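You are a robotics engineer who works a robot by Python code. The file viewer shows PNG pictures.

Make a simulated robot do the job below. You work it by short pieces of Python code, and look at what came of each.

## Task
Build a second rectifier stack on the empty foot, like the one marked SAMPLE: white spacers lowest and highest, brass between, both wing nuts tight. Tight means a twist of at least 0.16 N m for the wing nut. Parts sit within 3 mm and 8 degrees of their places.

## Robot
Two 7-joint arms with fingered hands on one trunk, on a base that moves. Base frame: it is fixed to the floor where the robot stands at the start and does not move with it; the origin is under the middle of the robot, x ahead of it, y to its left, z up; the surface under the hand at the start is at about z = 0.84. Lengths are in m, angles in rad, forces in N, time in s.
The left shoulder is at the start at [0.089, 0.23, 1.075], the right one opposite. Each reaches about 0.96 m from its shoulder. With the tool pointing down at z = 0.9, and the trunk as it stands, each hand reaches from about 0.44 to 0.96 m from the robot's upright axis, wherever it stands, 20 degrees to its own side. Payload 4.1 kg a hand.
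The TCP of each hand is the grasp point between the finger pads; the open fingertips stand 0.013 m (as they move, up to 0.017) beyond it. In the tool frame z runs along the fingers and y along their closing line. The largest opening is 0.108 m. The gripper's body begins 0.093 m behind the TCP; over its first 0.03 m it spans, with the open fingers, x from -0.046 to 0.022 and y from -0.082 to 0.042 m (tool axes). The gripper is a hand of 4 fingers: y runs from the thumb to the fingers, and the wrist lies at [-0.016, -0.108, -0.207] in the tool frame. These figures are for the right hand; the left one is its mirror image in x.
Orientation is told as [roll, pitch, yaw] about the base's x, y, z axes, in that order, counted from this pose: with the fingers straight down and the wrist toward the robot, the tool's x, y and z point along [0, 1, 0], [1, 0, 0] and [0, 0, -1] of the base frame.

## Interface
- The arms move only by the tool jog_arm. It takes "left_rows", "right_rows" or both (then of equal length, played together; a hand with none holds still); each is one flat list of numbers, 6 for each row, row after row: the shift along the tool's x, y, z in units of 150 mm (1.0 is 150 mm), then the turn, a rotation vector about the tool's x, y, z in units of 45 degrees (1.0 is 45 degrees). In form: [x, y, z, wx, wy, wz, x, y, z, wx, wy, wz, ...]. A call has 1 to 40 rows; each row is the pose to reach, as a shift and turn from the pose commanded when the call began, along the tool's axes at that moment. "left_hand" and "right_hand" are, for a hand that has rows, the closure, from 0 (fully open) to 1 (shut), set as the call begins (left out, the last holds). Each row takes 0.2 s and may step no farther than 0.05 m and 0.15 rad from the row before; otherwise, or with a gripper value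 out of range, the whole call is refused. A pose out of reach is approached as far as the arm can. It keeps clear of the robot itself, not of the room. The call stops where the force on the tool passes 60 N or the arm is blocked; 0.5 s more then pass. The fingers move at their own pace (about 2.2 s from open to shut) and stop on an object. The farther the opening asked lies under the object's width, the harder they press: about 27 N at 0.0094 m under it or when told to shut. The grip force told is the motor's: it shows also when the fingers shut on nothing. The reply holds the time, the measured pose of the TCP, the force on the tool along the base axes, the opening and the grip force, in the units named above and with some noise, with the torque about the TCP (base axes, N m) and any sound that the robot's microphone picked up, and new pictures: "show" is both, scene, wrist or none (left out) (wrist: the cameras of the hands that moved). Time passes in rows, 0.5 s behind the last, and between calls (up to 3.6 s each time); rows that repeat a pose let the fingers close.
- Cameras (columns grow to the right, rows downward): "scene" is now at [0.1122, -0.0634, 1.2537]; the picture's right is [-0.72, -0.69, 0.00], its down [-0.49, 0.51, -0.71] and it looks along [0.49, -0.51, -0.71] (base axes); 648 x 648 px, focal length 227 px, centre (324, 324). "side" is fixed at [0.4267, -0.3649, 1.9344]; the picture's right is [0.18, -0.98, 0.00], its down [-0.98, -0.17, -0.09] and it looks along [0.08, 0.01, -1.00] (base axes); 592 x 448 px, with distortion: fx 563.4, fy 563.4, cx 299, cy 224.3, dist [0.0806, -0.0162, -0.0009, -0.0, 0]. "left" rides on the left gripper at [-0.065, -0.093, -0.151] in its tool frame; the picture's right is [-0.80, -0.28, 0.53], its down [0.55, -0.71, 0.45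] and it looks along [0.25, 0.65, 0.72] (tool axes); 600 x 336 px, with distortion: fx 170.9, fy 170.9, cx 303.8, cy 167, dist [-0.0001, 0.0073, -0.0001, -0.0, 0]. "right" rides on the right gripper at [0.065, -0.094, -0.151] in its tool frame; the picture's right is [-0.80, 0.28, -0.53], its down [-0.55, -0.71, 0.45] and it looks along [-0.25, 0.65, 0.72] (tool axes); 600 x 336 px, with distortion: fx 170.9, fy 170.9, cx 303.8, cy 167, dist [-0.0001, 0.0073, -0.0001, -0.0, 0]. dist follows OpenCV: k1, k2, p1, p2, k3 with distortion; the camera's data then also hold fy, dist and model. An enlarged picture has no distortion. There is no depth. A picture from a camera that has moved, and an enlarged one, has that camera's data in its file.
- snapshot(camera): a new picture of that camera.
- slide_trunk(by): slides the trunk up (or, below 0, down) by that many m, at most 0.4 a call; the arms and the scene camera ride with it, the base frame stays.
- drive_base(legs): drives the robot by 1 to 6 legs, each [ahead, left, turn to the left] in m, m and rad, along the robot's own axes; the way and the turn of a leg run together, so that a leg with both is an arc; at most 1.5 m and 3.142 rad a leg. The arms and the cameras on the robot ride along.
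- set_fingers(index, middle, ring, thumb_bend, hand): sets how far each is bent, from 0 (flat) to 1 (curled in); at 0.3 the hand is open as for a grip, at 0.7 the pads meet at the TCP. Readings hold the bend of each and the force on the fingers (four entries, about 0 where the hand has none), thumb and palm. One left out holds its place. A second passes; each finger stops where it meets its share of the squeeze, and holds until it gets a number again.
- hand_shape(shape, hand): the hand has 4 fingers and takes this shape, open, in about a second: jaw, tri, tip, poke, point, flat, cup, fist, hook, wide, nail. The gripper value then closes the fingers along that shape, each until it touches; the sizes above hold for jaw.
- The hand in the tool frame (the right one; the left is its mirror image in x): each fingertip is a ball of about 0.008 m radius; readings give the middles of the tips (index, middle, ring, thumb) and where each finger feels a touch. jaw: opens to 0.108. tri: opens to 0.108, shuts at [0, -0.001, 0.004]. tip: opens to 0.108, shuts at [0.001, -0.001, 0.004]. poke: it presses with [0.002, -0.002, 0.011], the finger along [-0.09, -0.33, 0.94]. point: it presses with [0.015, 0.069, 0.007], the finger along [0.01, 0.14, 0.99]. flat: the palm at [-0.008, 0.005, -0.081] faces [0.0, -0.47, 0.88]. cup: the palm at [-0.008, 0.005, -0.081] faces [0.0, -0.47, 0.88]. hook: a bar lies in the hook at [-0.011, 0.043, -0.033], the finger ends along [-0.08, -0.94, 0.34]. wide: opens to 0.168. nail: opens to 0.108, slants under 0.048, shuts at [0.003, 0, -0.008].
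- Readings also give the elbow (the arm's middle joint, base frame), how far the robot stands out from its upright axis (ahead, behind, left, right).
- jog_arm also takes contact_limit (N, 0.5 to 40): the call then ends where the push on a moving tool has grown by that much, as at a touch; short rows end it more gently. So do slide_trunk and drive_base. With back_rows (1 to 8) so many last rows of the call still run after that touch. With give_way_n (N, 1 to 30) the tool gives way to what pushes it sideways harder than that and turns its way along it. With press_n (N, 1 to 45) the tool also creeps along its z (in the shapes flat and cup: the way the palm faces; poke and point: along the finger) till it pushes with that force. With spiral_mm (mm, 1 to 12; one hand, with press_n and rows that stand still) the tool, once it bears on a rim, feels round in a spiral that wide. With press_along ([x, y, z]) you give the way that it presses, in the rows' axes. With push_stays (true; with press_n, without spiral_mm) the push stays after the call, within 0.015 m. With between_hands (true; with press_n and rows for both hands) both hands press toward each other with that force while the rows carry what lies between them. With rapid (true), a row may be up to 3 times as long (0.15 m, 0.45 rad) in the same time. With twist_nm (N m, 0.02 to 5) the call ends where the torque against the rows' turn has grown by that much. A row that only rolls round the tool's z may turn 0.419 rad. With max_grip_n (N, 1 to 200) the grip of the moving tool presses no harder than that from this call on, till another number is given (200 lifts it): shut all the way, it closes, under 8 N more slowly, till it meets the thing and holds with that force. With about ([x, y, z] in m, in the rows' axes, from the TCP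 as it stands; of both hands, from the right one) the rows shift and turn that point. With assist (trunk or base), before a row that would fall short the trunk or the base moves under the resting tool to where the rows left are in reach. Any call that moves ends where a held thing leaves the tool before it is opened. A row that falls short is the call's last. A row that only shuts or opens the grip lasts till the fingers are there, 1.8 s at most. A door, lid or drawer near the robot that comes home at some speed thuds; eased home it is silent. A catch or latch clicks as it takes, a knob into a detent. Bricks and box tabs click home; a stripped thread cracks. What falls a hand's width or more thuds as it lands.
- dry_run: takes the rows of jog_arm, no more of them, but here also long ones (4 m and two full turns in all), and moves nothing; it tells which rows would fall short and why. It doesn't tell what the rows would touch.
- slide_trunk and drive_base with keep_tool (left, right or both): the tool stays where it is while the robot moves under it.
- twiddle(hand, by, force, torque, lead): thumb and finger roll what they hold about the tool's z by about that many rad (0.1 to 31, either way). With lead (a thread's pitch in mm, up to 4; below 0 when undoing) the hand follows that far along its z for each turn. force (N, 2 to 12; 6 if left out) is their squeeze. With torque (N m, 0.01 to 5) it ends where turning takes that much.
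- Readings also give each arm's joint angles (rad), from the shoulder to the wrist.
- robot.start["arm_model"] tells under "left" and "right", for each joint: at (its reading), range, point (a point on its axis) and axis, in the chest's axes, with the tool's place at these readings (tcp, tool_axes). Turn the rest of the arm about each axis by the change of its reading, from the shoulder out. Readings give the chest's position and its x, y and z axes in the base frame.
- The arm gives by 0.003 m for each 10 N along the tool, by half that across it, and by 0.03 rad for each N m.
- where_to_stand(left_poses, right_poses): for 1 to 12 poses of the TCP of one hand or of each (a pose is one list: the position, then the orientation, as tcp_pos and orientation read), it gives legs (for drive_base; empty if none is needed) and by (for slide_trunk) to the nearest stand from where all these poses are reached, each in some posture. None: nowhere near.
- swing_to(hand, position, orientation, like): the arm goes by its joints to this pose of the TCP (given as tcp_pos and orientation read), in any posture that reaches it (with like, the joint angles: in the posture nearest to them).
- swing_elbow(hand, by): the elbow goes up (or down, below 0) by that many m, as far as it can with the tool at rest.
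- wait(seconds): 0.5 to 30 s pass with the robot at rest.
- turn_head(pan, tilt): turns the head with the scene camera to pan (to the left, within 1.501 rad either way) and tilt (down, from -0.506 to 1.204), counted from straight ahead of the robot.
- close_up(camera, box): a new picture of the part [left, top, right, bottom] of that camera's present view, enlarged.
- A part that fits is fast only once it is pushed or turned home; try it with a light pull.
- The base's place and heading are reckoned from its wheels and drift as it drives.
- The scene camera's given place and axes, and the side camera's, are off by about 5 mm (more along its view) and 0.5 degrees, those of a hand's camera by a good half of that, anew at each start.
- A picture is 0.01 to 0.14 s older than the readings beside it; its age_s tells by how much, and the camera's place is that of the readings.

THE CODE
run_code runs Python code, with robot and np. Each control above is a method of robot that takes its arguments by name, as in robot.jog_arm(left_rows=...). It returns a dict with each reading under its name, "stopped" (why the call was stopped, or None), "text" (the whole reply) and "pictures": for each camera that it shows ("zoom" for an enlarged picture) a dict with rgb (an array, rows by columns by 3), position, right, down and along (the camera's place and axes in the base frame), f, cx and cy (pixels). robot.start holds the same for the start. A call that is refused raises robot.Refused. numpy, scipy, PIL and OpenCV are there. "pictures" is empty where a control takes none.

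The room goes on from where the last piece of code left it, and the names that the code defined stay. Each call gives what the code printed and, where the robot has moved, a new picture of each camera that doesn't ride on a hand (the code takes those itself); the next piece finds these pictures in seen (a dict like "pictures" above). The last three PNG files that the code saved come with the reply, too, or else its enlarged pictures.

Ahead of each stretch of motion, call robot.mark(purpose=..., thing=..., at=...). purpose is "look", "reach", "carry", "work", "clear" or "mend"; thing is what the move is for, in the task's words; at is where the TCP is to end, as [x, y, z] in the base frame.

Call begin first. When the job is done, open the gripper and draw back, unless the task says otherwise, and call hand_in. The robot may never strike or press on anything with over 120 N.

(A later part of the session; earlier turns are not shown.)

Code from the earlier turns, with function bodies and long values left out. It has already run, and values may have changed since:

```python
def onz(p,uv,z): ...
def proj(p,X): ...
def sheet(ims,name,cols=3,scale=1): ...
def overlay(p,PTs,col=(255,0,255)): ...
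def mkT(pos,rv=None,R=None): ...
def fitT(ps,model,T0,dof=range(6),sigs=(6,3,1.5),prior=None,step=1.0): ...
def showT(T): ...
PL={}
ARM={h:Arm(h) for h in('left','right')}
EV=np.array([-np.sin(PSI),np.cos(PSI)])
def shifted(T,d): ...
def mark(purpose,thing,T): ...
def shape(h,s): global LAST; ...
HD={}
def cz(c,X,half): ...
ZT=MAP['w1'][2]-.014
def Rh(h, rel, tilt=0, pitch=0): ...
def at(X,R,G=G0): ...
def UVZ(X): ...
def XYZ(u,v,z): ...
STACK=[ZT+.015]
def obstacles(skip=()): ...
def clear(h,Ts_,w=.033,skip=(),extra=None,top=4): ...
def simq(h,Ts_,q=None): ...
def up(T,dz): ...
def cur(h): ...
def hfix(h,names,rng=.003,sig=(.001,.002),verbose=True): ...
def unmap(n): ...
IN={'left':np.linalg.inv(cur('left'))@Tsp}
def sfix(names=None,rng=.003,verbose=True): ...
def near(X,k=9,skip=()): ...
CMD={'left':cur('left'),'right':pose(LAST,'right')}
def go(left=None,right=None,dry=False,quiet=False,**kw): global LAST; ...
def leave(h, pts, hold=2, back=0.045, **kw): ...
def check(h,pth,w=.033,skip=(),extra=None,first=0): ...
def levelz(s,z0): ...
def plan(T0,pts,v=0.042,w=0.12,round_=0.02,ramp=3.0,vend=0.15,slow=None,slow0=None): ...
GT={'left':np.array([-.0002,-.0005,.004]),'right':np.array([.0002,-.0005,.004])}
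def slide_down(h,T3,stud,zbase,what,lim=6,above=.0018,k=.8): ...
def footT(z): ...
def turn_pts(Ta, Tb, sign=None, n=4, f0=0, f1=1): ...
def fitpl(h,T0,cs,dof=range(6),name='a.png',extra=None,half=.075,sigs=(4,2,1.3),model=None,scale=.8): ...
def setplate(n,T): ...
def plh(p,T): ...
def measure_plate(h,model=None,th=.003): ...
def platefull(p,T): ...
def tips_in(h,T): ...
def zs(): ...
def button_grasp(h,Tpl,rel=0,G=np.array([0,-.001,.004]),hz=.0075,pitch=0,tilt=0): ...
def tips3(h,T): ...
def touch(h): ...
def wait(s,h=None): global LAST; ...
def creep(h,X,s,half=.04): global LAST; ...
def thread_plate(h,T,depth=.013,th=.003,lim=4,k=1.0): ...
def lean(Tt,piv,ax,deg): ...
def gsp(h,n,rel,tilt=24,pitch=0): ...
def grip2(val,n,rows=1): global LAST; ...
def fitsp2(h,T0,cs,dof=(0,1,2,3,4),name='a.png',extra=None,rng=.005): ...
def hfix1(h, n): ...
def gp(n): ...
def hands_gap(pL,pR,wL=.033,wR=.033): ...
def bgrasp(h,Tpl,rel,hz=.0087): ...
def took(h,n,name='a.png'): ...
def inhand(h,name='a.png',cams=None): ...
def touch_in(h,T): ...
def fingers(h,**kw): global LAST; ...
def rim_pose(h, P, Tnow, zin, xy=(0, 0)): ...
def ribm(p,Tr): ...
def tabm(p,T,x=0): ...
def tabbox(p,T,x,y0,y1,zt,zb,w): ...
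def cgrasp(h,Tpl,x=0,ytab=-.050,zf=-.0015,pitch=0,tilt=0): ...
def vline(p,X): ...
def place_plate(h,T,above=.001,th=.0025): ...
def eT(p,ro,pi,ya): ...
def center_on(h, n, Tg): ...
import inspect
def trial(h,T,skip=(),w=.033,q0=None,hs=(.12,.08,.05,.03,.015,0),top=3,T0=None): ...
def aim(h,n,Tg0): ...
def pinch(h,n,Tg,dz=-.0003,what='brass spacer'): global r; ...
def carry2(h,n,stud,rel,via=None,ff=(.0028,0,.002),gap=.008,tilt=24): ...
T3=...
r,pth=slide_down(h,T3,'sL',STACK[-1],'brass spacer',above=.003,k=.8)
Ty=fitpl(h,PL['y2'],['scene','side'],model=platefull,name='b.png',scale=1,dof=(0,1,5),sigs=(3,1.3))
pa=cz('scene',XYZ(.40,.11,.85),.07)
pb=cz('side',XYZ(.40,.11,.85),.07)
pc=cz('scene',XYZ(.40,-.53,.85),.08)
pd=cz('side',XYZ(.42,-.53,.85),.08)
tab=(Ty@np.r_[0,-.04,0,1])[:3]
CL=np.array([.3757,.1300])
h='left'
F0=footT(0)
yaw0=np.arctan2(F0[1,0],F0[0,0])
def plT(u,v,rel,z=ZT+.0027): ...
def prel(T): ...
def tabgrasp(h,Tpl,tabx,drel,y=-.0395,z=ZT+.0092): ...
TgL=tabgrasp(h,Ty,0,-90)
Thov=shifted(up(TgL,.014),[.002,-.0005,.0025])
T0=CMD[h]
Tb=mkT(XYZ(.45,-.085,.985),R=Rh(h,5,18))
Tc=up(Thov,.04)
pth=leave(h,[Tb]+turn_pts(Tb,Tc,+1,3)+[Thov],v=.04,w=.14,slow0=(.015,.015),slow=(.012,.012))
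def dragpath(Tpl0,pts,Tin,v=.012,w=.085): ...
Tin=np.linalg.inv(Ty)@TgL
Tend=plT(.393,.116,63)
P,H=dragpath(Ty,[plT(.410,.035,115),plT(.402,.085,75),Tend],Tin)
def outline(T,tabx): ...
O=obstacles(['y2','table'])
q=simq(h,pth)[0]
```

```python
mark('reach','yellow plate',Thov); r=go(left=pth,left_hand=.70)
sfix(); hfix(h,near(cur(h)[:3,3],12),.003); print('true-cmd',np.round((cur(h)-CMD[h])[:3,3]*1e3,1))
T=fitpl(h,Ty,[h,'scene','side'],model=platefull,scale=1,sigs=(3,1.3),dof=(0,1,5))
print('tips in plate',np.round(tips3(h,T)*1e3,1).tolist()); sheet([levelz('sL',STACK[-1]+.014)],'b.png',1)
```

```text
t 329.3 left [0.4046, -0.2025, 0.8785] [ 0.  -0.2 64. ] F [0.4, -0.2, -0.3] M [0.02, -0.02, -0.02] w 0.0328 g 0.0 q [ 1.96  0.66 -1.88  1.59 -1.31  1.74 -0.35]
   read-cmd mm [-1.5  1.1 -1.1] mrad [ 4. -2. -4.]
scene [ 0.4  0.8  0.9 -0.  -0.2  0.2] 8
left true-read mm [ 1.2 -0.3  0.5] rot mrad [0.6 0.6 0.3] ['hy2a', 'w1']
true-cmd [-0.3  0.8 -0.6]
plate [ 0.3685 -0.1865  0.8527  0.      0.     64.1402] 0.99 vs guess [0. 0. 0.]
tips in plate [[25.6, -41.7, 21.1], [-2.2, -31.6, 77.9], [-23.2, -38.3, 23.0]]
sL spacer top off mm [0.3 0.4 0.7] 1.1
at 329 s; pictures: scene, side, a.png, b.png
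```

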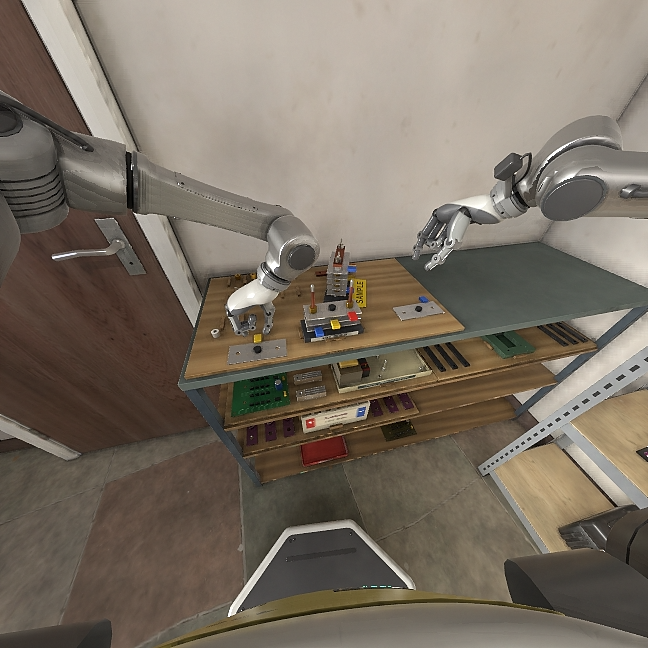

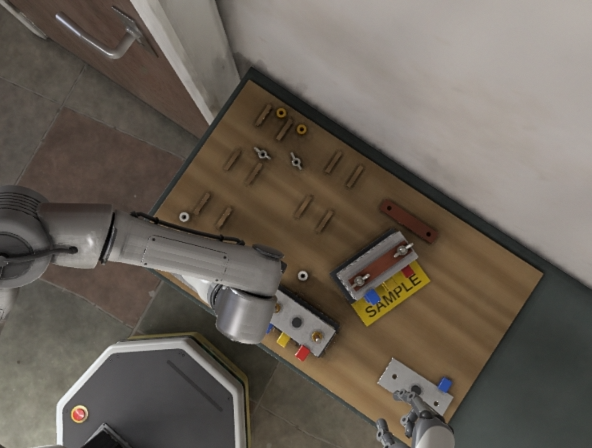

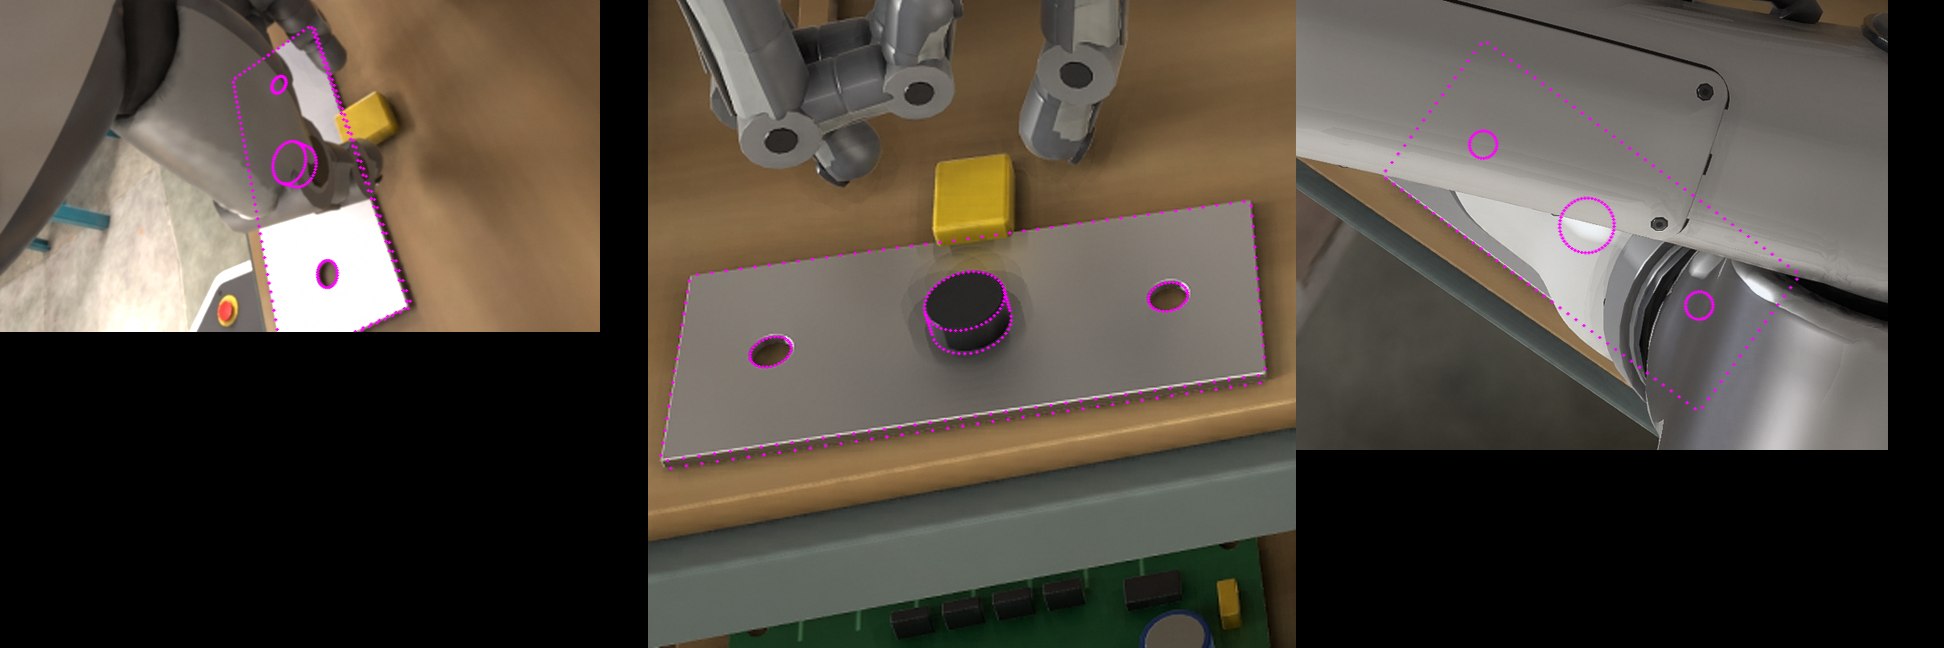

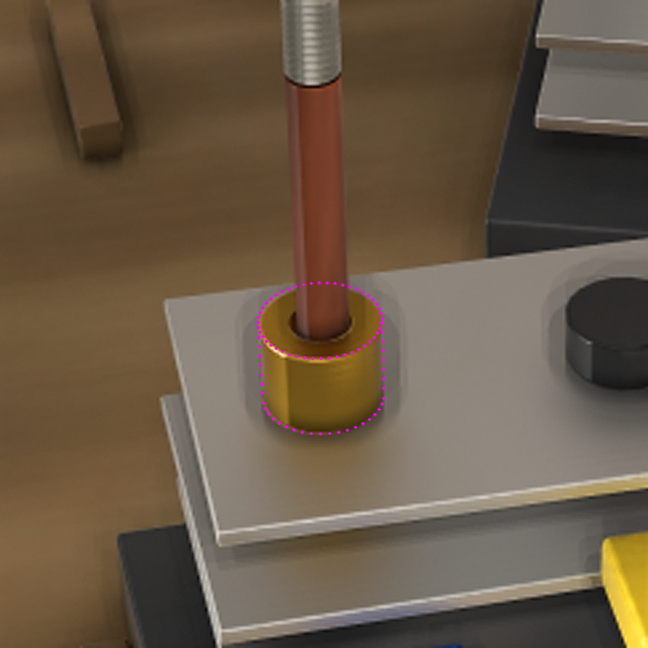

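```python
setplate('y2',T); Ty=T
Tg=shifted(CMD[h],-T[:3,0]*.0009+[0,0,-.0155]); mark('reach','yellow plate',Tg)
r=go(left=[up(Tg,.009),up(Tg,.004),up(Tg,.002),up(Tg,.001),Tg],contact_limit=2.0); print(r['stopped']); touch(h)
r=go(left=[CMD[h]]*4,left_hand=1,max_grip_n=4.5); unmap('y2'); IN[h]=np.linalg.inv(cur(h))@T
def flatfit(h,cams=None,name='a.png'):
    sfix(verbose=False); hfix(h,near(cur(h)[:3,3],12),.003,verbose=False); touch(h); G_=cur(h)@IN[h]; G_=mkT(np.r_[G_[:2,3],ZT+.0027],[0,0,np.arctan2(G_[1,0],G_[0,0])])
    T=fitpl(h,G_,cams or ['scene',h,'side'],sigs=(12,7,3,1.3),scale=1,model=platefull,name=name,dof=(0,1,5)); IN[h]=np.linalg.inv(cur(h))@T
    print('u v',np.round(UVZ(T[:3,3])[0,:2],4),'rel',round(prel(T),1),'tips in plate',np.round(tips3(h,T)*1e3,1).tolist()); return T
T1=flatfit(h)
```

```text
t 331.1 left [0.4045, -0.2027, 0.8645] [ 0.  -0.2 64. ] F [0.0, -0.6, 0.4] M [0.02, -0.01, -0.04] w 0.0356 g 0.1 q [ 1.95  0.64 -1.91  1.59 -1.31  1.71 -0.34]
  STOPPED stopped in row 5 (left hand): the force on the tool changed by as much as was asked; the commanded pose now lies on the row's line, as far along as the tool got
   read-cmd mm [-1.2  1.7  0. ] mrad [ 4. -2. -4.]
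stopped in row 5 (left hand): the force on the tool changed by as much as was asked; the commanded pose now lies on the row's line, as far along as the tool got
touch-centre [None, None, None, None] [0.0, 0.0, 0.1, 0.0, 0.1, 0.0] [[0.2, 24.6, 4.0], [9.0, -3.5, -51.6], [26.5, -7.9, -60.6], [2.3, -24.7, 3.2]]
t 333.4 left [0.4043, -0.2032, 0.8642] [ 0.  -0.2 64. ] F [0.1, -1.0, 0.1] M [0.02, 0.01, 0.01] w 0.0163 g 4.2 q [ 1.95  0.64 -1.91  1.59 -1.31  1.71 -0.34]
   read-cmd mm [-1.4  1.2 -0.3] mrad [ 4. -2. -4.]
hfix: too few ['w1']
touch-centre [[-0.1, -5.8, 0.4], None, None, [-0.3, 7.6, 1.5]] [3.4, 0.0, 0.0, 0.1, 3.0, 0.1] [[-1.4, 15.1, 4.2], [8.6, -3.1, -57.7], [27.0, -8.0, -67.4], [0.4, -16.3, 3.0]]
plate [ 0.369  -0.1865  0.8526  0.      0.     64.2171] 0.9 vs guess [ 0.4 -0.   0. ]
u v [ 0.4128 -0.0229] rel 177.8 tips in plate [[15.4, -40.5, 7.5], [-3.0, -30.4, 69.3], [-16.0, -38.6, 8.6]]
at 333 s; pictures: scene, side, a.png
```

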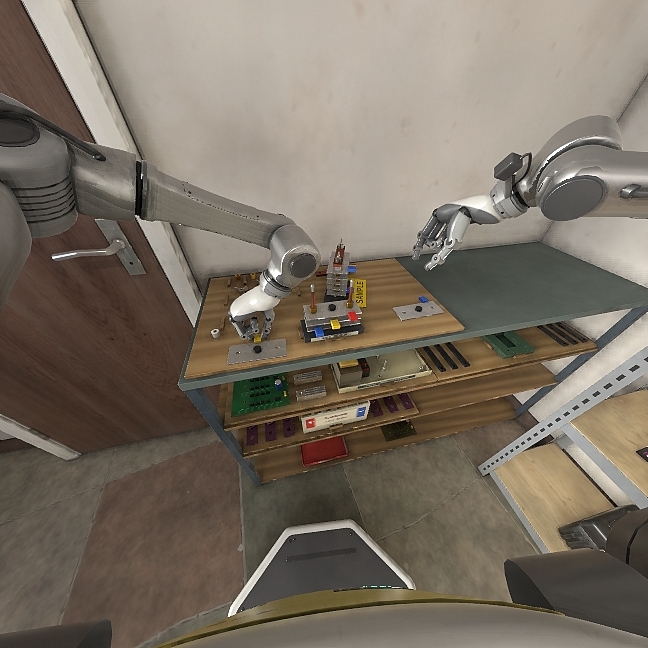

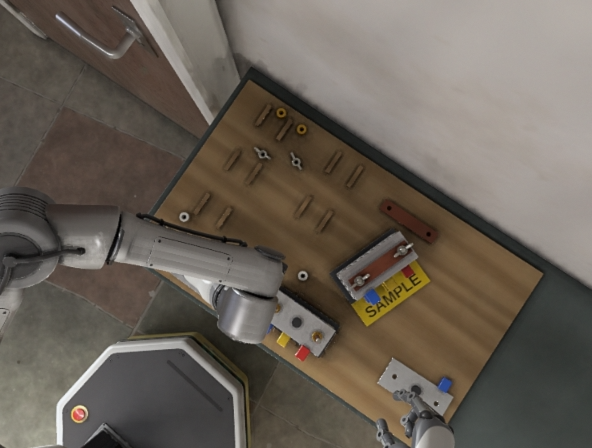

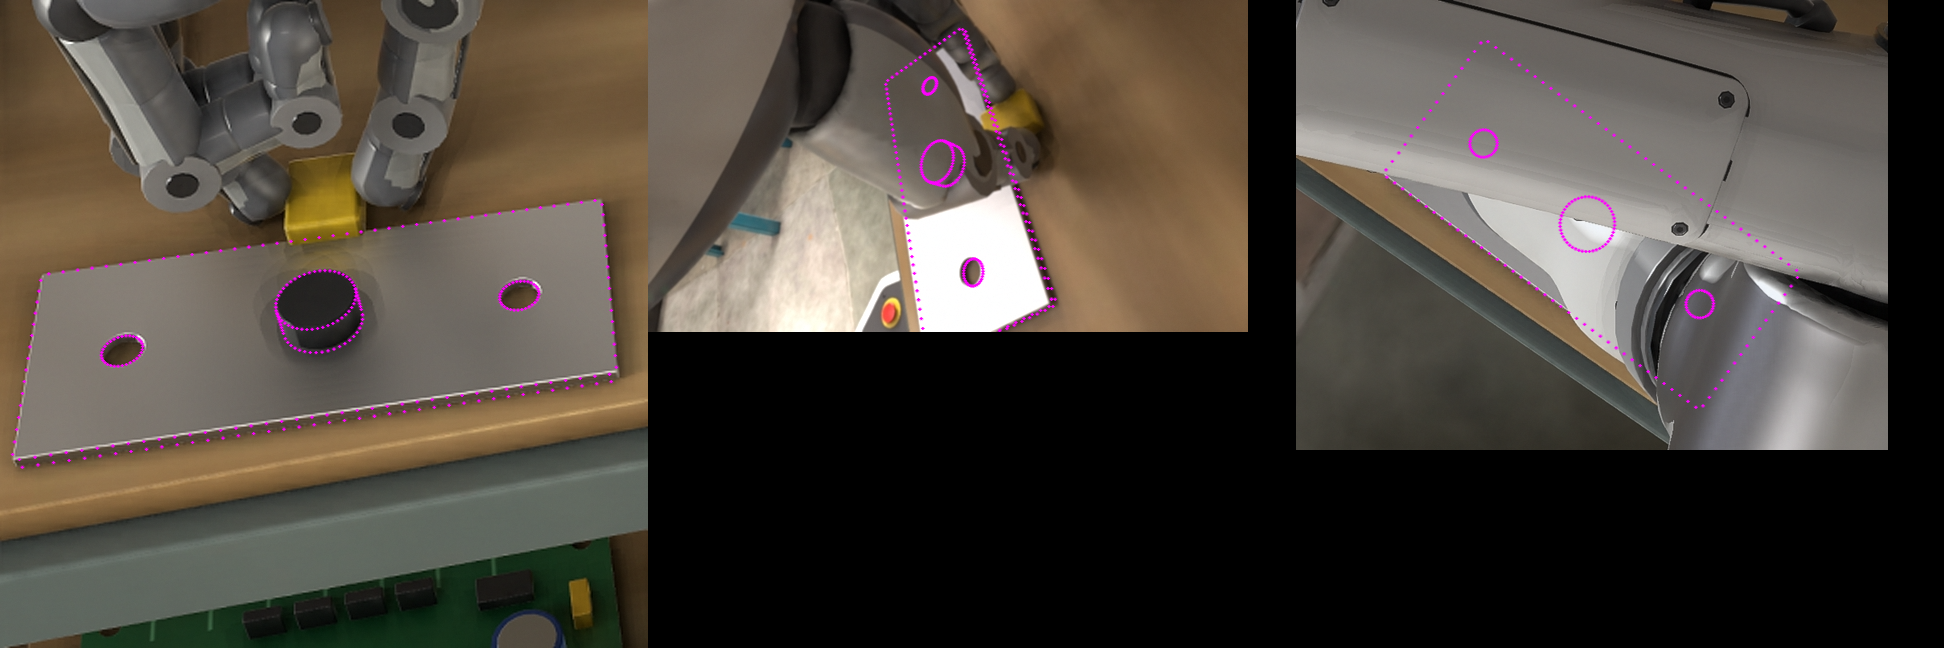

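```python
Tin=np.linalg.inv(T1)@CMD[h]
P,H=dragpath(T1,[plT(.411,.035,115,T1[2,3])],Tin,v=.012,w=.085); mark('work','yellow plate',H[-1]); print(len(H))
r=go(left=H,press_n=1.5); print(r['stopped']); T2=flatfit(h)
```

```text
16
t 336.9 left [0.3892, -0.1734, 0.8635] [ 0.4 -0.1  1. ] F [-0.7, -1.2, 1.4] M [-0.01, -0.03, 0.02] w 0.0154 g 4.4 q [ 2.01  0.89 -1.86  2.1  -1.83  1.39 -0.97]
   read-cmd mm [0. 0. 0.] mrad [0. 0. 0.]
None
touch-centre [[-1.5, -4.9, 1.7], None, None, [0.9, 7.3, 0.3]] [4.2, 0.0, 0.1, 0.0, 4.0, 0.0] [[-1.4, 15.1, 4.2], [9.6, -2.9, -60.3], [27.6, -6.4, -68.2], [0.4, -16.3, 3.0]]
plate [ 0.3843 -0.1344  0.8526  0.      0.      8.3731] 1.0 vs guess [-4.1 -1.8  0. ]
u v [0.406  0.0309] rel 122.0 tips in plate [[14.7, -41.0, 7.0], [-1.9, -28.3, 71.5], [-16.2, -35.3, 8.2]]
at 337 s; pictures: scene, side, a.png
```

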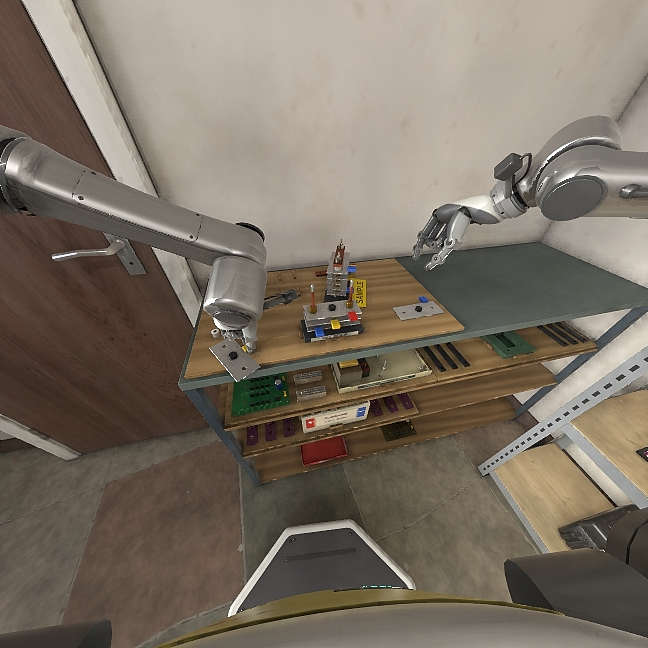

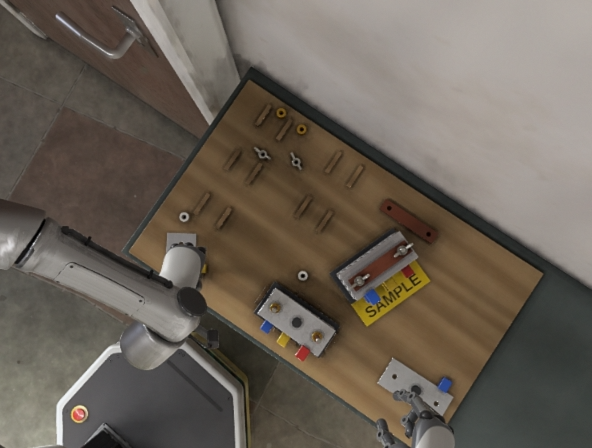

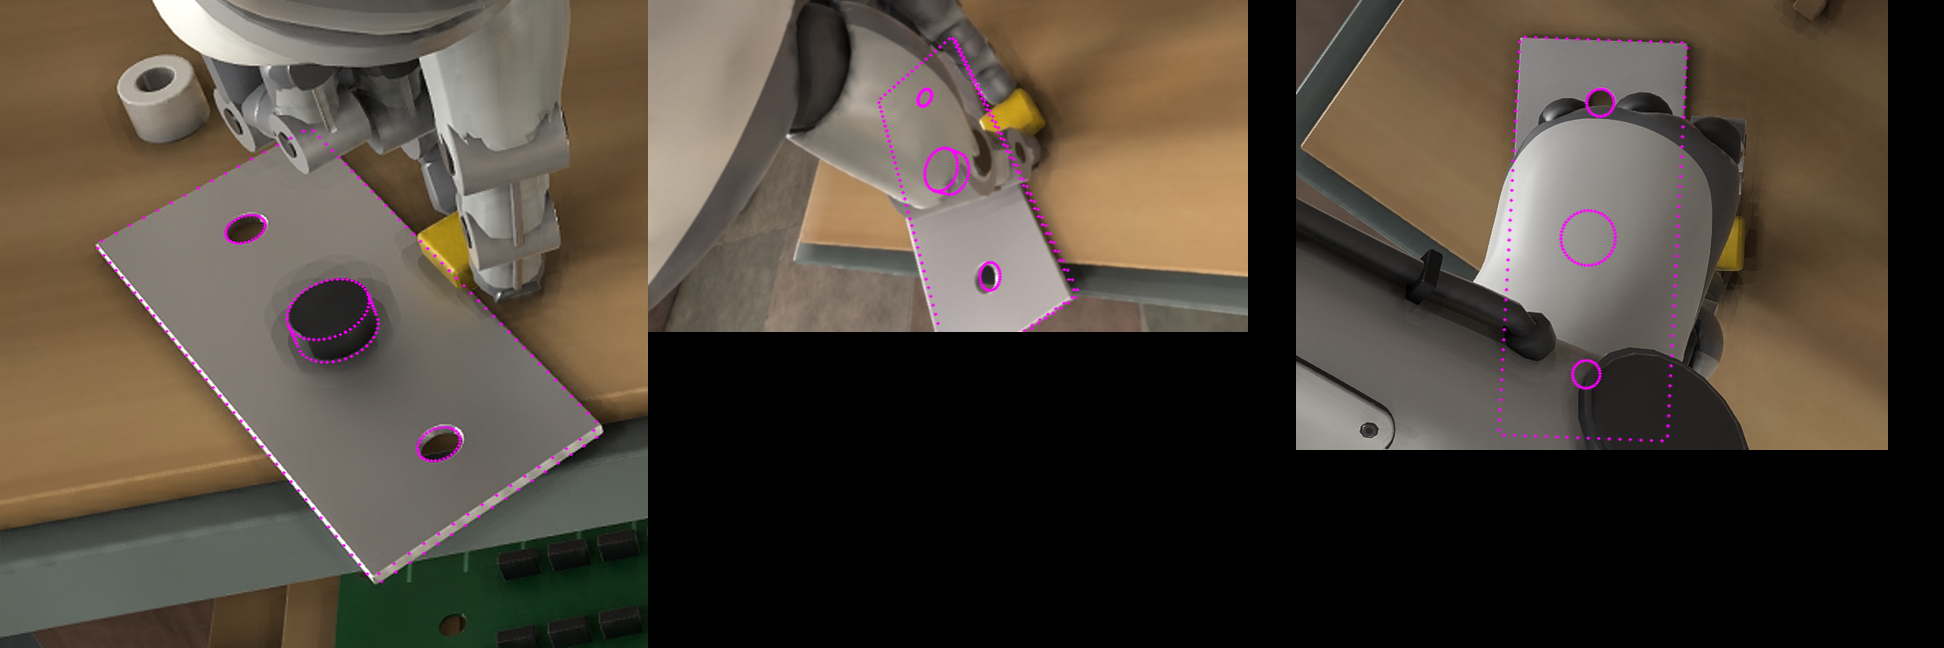

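```python
Tin=np.linalg.inv(T2)@CMD[h]; z=T2[2,3]
Tend=plT(.3945,.1155,63,z); tabp=(Tend@np.r_[0,-.039,0,1])[:3]; Tend2=lean(Tend,tabp,np.array([0,0,1.]),-3)
P,H=dragpath(T2,[plT(.404,.078,78,z),Tend2],Tin,v=.012,w=.085)
O=obstacles(['y2','table'])
for lag in(0,6): print(lag,sorted([(round(min(f(outline(lean(p,(p@np.r_[0,-.039,0,1])[:3],np.array([0,0,1.]),lag),0)).min() for p in P)*1e3,1),k) for k,f in O.items()])[:2])
print(len(H),simq(h,H)[1],go(left=H,dry=True)[:60])
mark('work','yellow plate',H[-1]); r=go(left=H,press_n=1.5); print(r['stopped']); T3=flatfit(h)
```

```text
0 [(np.float64(10.4), 'w1'), (np.float64(35.2), 'ribs')]
6 [(np.float64(15.6), 'w1'), (np.float64(37.1), 'ribs')]
16 q [ 2.05  1.49 -2.09  2.33 -1.89  0.63 -2.26] margin 0.16(j4) err 0.0000 dq 0.15 elb [0.21 0.43 1.23] every row is in reach
left fingertips at the last pose, as n
t 340.5 left [0.3776, -0.0759, 0.8628] [  0.5  -0.5 -60.8] F [0.0, -1.3, 0.8] M [0.0, 0.06, -0.02] w 0.0154 g 4.4 q [ 2.    1.51 -2.04  2.33 -1.89  0.64 -2.29]
   read-cmd mm [0. 0. 0.] mrad [0. 0. 0.]
None
hfix: too few ['w3']
touch-centre [[-0.3, -3.9, 1.7], None, None, [-0.1, 7.1, 0.7]] [4.5, 0.1, 0.1, 0.0, 3.2, 0.0] [[-1.4, 15.1, 4.2], [9.6, -2.9, -60.3], [27.6, -6.4, -68.2], [0.4, -16.3, 3.0]]
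plate [  0.4108  -0.0553   0.8526   0.       0.     -58.1389] 0.96 vs guess [ 2.8 -1.7  0. ]
u v [0.3986 0.114 ] rel 55.5 tips in plate [[15.0, -41.2, 6.1], [-3.0, -29.8, 70.6], [-16.3, -37.9, 7.1]]
at 341 s; pictures: scene, side, a.png
```

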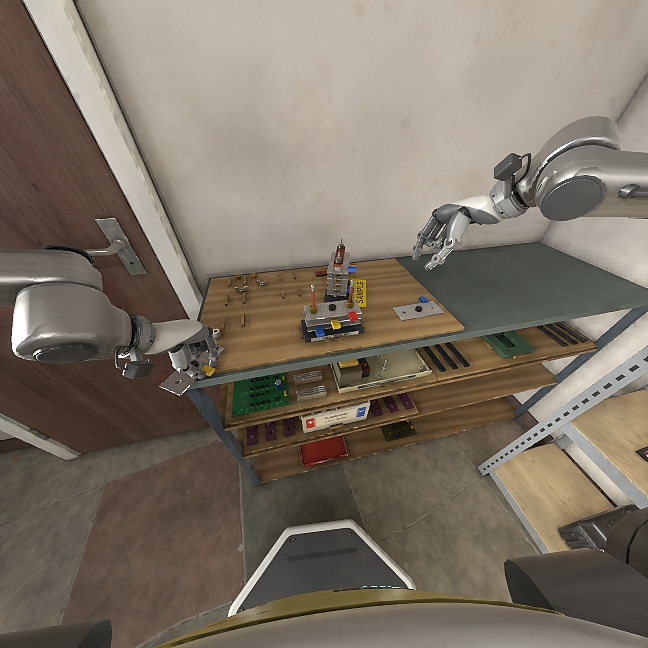

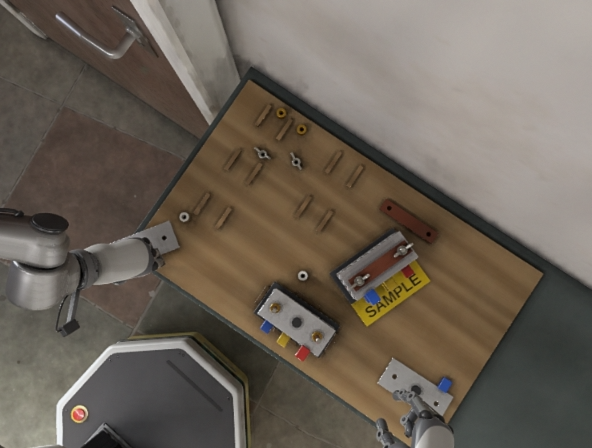

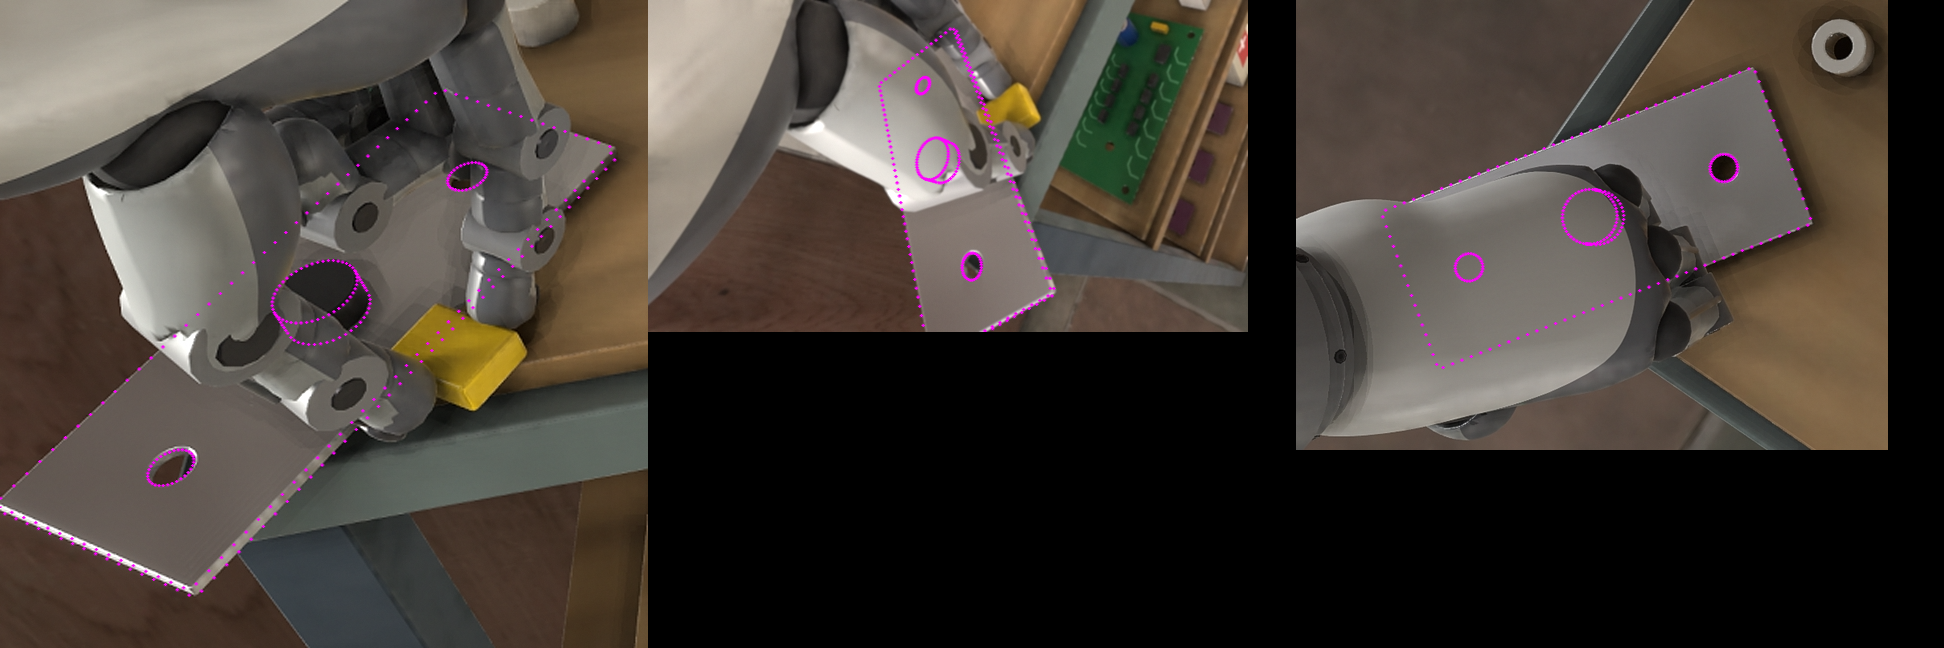

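```python
def corner_gaps(T,h,x,ytab,C,sv):
    # distance of the three pads from the board (corner C, board on the sv side in v) and of the plate's middle from the edges
    s=1 if h=='left' else -1; P=np.array([[x+s*.0095,.0345,0,1],[x-s*.0095,.0345,0,1],[x-s*.005,ytab-.0075,0,1]])@T.T; U=UVZ(P[:,:3])[:,:2]-C; U[:,1]*=sv
    d=[np.linalg.norm(np.minimum(u,0)) if min(u)<0 else -min(u) for u in U]; m=(UVZ(T[:3,3])[0,:2]-C)*[1,sv]
    return 'pads off board',np.round(np.array(d)*1e3,1),'middle inside',np.round(m*1e3,1)
print(corner_gaps(T3,h,.0025,-.050,CL,-1))
d=np.r_[.0042*EV,0]; pth=[shifted(CMD[h],d*f) for f in(.3,.7,1,1)]; mark('work','yellow plate',pth[-1]); r=go(left=pth); T4=flatfit(h); print(corner_gaps(T4,h,.0025,-.050,CL,-1))
```

```text
('pads off board', array([ 5.6, 16.4, 11.8]), 'middle inside', array([22.9, 16. ]))
t 341.6 left [0.3792, -0.0719, 0.8629] [  0.3  -0.3 -60.8] F [-1.1, -1.9, 2.4] M [-0.05, -0.03, -0.02] w 0.0154 g 4.6 q [ 2.    1.52 -2.05  2.33 -1.88  0.64 -2.31]
   read-cmd mm [-0.1  0.2  0.1] mrad [ 1.  3. -0.]
touch-centre [[-0.4, -3.7, 2.4], None, None, [-0.7, 7.8, 1.4]] [4.8, 0.1, 0.0, 0.0, 3.0, 0.1] [[-1.4, 15.1, 4.2], [9.6, -2.9, -60.3], [27.6, -6.4, -68.2], [0.4, -16.3, 3.0]]
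plate [  0.4125  -0.0524   0.8526   0.       0.     -58.8212] 0.96 vs guess [ 0.3 -0.9  0. ]
u v [0.3989 0.1173] rel 54.8 tips in plate [[14.5, -40.8, 6.9], [-3.6, -29.6, 71.4], [-16.8, -37.9, 7.9]]
('pads off board', array([ 8.6, 19.5, 12. ]), 'middle inside', array([23.2, 12.7]))
at 342 s; pictures: scene, side, a.png
```

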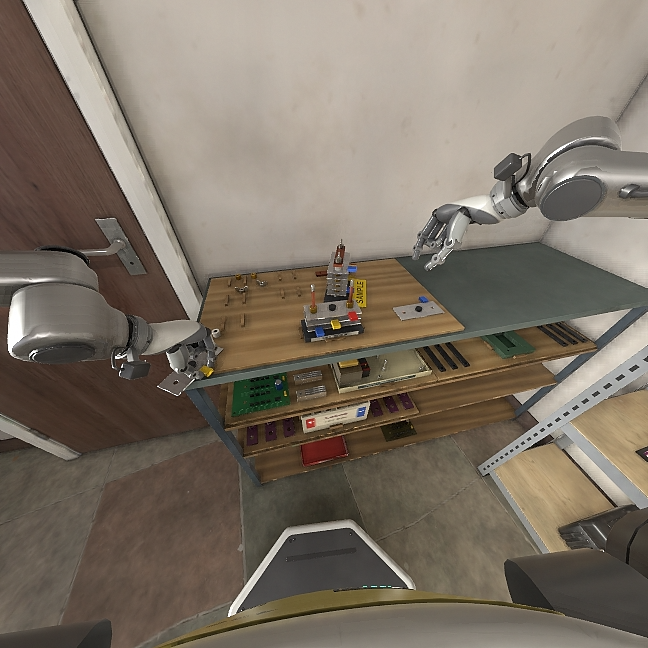

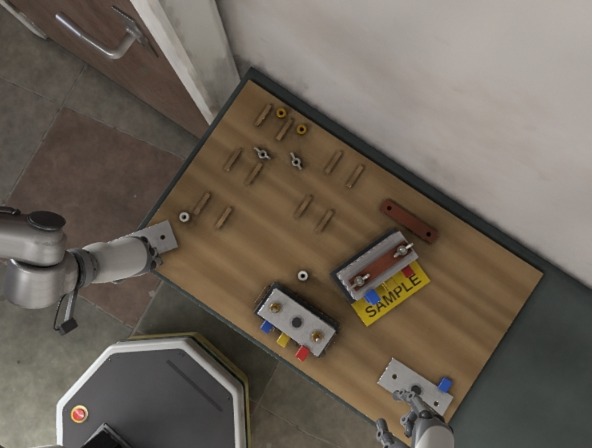

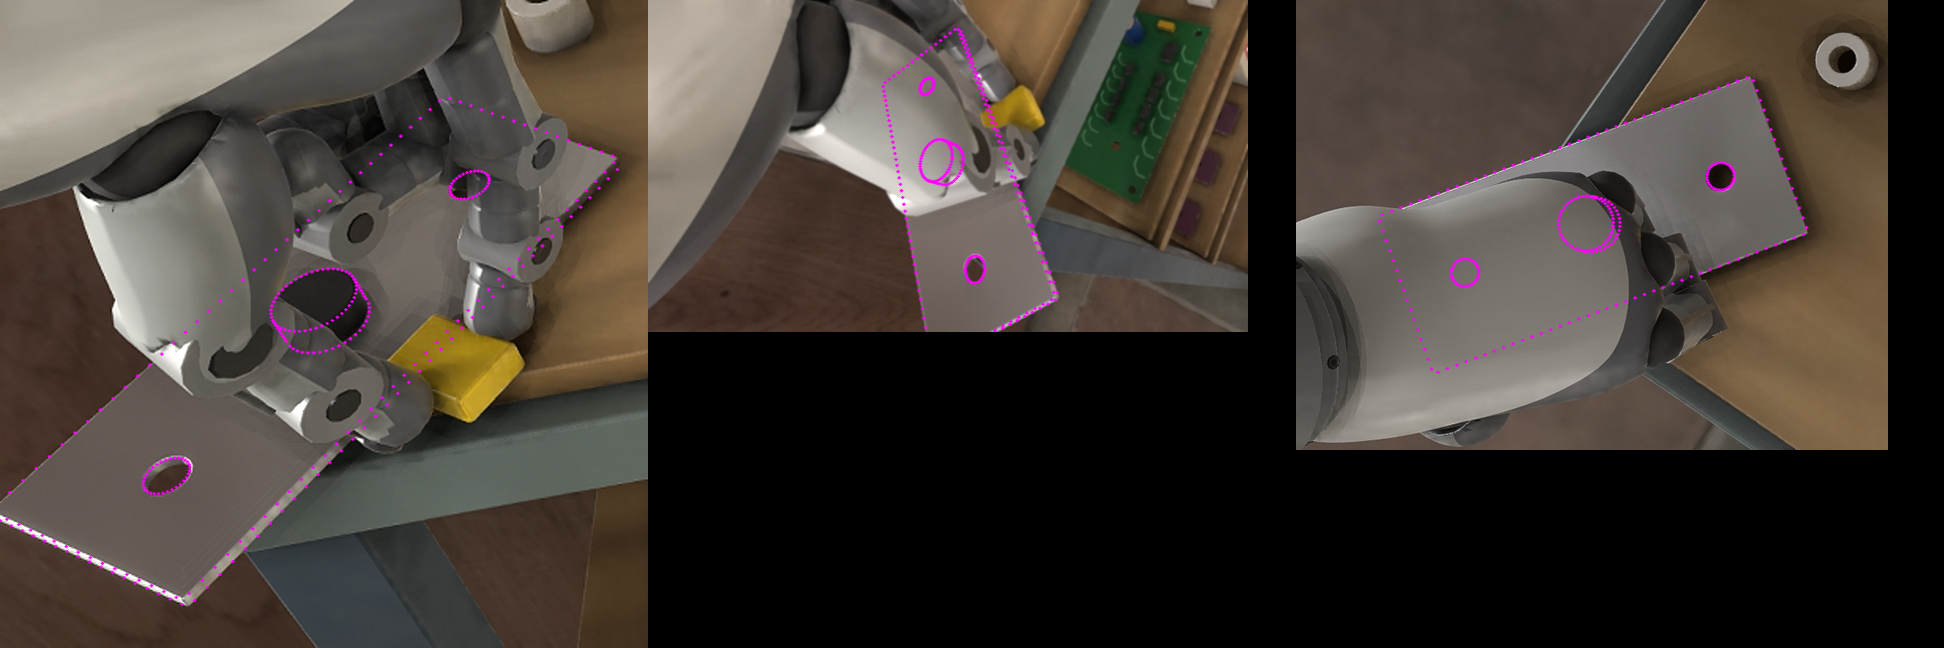

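```python
PL['y2']=T4; T0=CMD[h]
TgL=cgrasp(h,T4,x=.0022,ytab=-.050,zf=-.0013); Thov=shifted(up(TgL,.022),[.001,-.0005,.001])
Ta=shifted(up(T0,.016),-T4[:3,1]*.001)
pth=[T0]*2+plan(T0,[Ta]+turn_pts(up(Ta,.008),Thov,+1,3),v=.03,w=.14,slow0=(.008,.008),round_=.01)
print(len(pth),simq(h,pth)[1],go(left=pth,dry=True)[:40]); print(np.round([x[2,3] for x in pth],3))
mark('reach','yellow plate',Thov); r=go(left=pth,left_hand=.66); shape(h,'tri')
IN[h]=np.linalg.inv(cur(h))@T4; T5=flatfit(h); print('true-cmd',np.round((cur(h)-CMD[h])[:3,3]*1e3,1)); print(corner_gaps(T5,h,.0022,-.050,CL,-1))
```

```text
18 q [ 2.02  1.08 -1.93  2.18 -1.67  1.58 -0.65] margin 0.11(j4) err 0.0000 dq 0.19 elb [0.3  0.31 1.26] every row is in reach
left fingertips at
[0.863 0.863 0.866 0.875 0.879 0.881 0.882 0.883 0.884 0.883 0.882 0.882 0.881 0.88  0.88  0.879 0.879 0.878]
t 346.5 left [0.4043, -0.0592, 0.8798] [ 0.2 -0.1 30.8] F [-0.5, 0.3, 0.4] M [-0.02, -0.02, -0.01] w 0.0387 g 0.0 q [ 2.02  1.09 -1.93  2.18 -1.68  1.57 -0.67]
   read-cmd mm [-1.3  1.   1.3] mrad [ 3.  1. -6.]
left tri [0.32, 0.35, 0.95, 0.31] [[-0.0079, 0.0574, 0.0053], [0.0103, 0.0549, 0.0038], [0.0271, -0.008, -0.0598], [0.0067, -0.0598, 0.0017]] 0.102
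hfix: too few ['w1']
touch-centre [None, None, None, None] [0.0, 0.0, 0.0, 0.1, 0.0, 0.0] [[-7.9, 57.4, 5.3], [10.3, 54.9, 3.8], [27.1, -8.0, -59.8], [6.7, -59.8, 1.7]]
plate [  0.4125  -0.0513   0.8526   0.       0.     -59.4192] 1.23 vs guess [0.1 1.1 0. ]
u v [0.3985 0.1184] rel 54.2 tips in plate [[10.2, 46.5, 21.8], [-8.0, 44.0, 23.4], [-4.0, -70.7, 25.4]]
true-cmd [-1.2  1.2  1.2]
('pads off board', array([ 9.5, 20.6, 13.1]), 'middle inside', array([22.8, 11.6]))
at 347 s; pictures: scene, side, a.png
```

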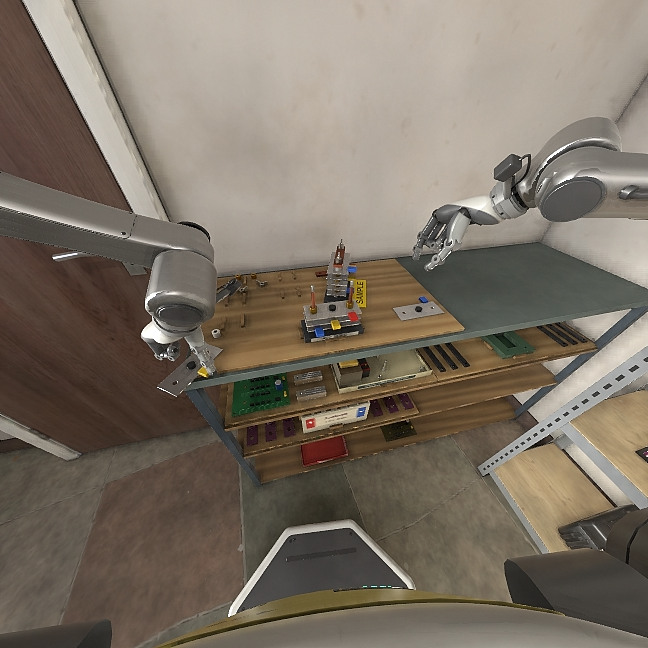

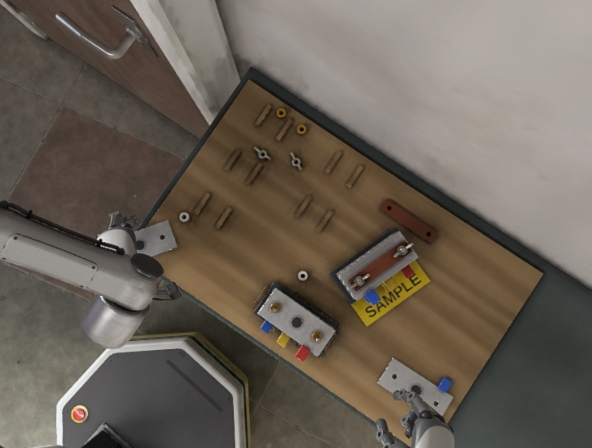

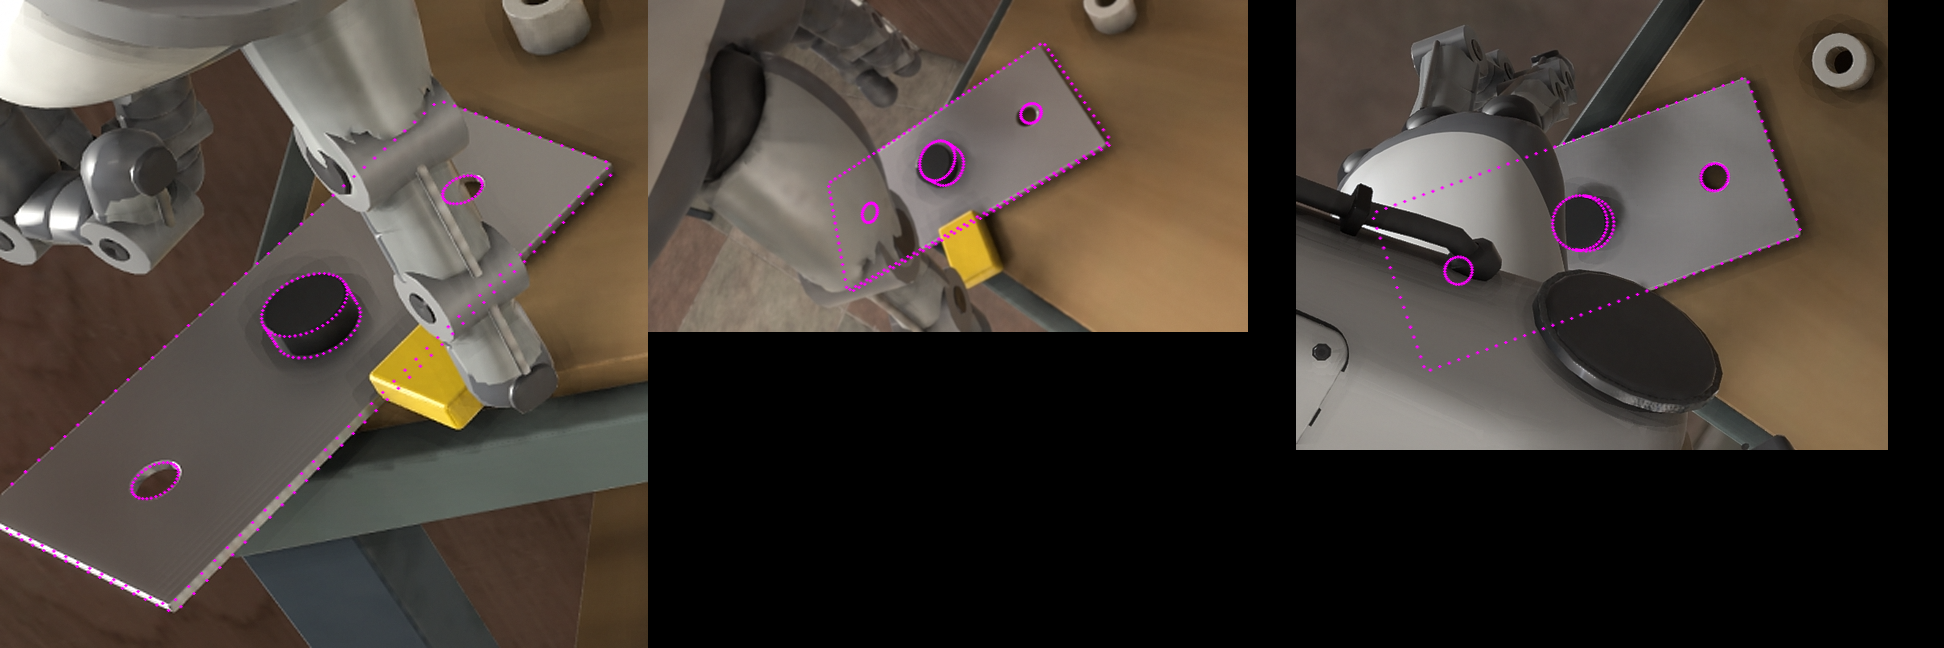

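```python
def relfix(h,Tpl,model=platefull,name='c.png',half=.075):
    # hand pose from the known plate as the hand camera sees it
    HD.pop(h,None); ps=[cz(h,Tpl[:3,3],half)]; T,s=fitT(ps,model,Tpl,range(6),(5,3,1.3)); T3_,s3=fitT(ps,model,Tpl,[0,1,2,5],(5,3,1.3))
    sheet([overlay(ps[0],[model(ps[0],T3_)])],name,1)
    print('6dof',np.round((T-Tpl)[:3,3]*1e3,1),np.round(showT(np.linalg.inv(Tpl)@T)[3:],2),'4dof',np.round((T3_-Tpl)[:3,3]*1e3,1),round(s,2),round(s3,2))
    print('  tips in plate 6',np.round(tips3(h,T)*1e3,1).tolist(),'\n  tips in plate 4',np.round(tips3(h,T3_)*1e3,1).tolist()); return T,T3_
sfix(); T5=fitpl(h,T5,['scene','side'],model=platefull,scale=1,sigs=(3,1.3),dof=(0,1,5),name='b.png'); print(corner_gaps(T5,h,.0022,-.050,CL,-1))
A6,A4=relfix(h,T5)
Tg=cgrasp(h,A4,x=.0022,ytab=-.050,zf=-.0013); d=(Tg-cur(h))[:3,3]; print('to go',np.round(d*1e3,1),np.round(showT(np.linalg.inv(cur(h))@Tg)[3:],2))
```

```text
scene [ 0.  -0.1  0.  -0.2 -0.1  0. ] 7
plate [  0.4126  -0.0513   0.8526   0.       0.     -59.4495] 1.43 vs guess [ 0.1 -0.   0. ]
('pads off board', array([ 9.5, 20.6, 13.1]), 'middle inside', array([22.8, 11.6]))
6dof [-1.4  1.8  0.5] [ 0.44 -0.34 -0.25] 4dof [-1.5  1.7  0.9] 1.36 1.35
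  tips in plate 6 [[12.3, 47.0, 20.9], [-5.8, 44.4, 22.6], [-1.3, -70.3, 25.4]] 
  tips in plate 4 [[12.2, 47.0, 21.0], [-6.0, 44.3, 22.5], [-1.4, -70.4, 24.5]]
to go [ -1.3   2.2 -23.3] [ 0.06 -0.17  0.5 ]
at 347 s; pictures: b.png, c.png
```

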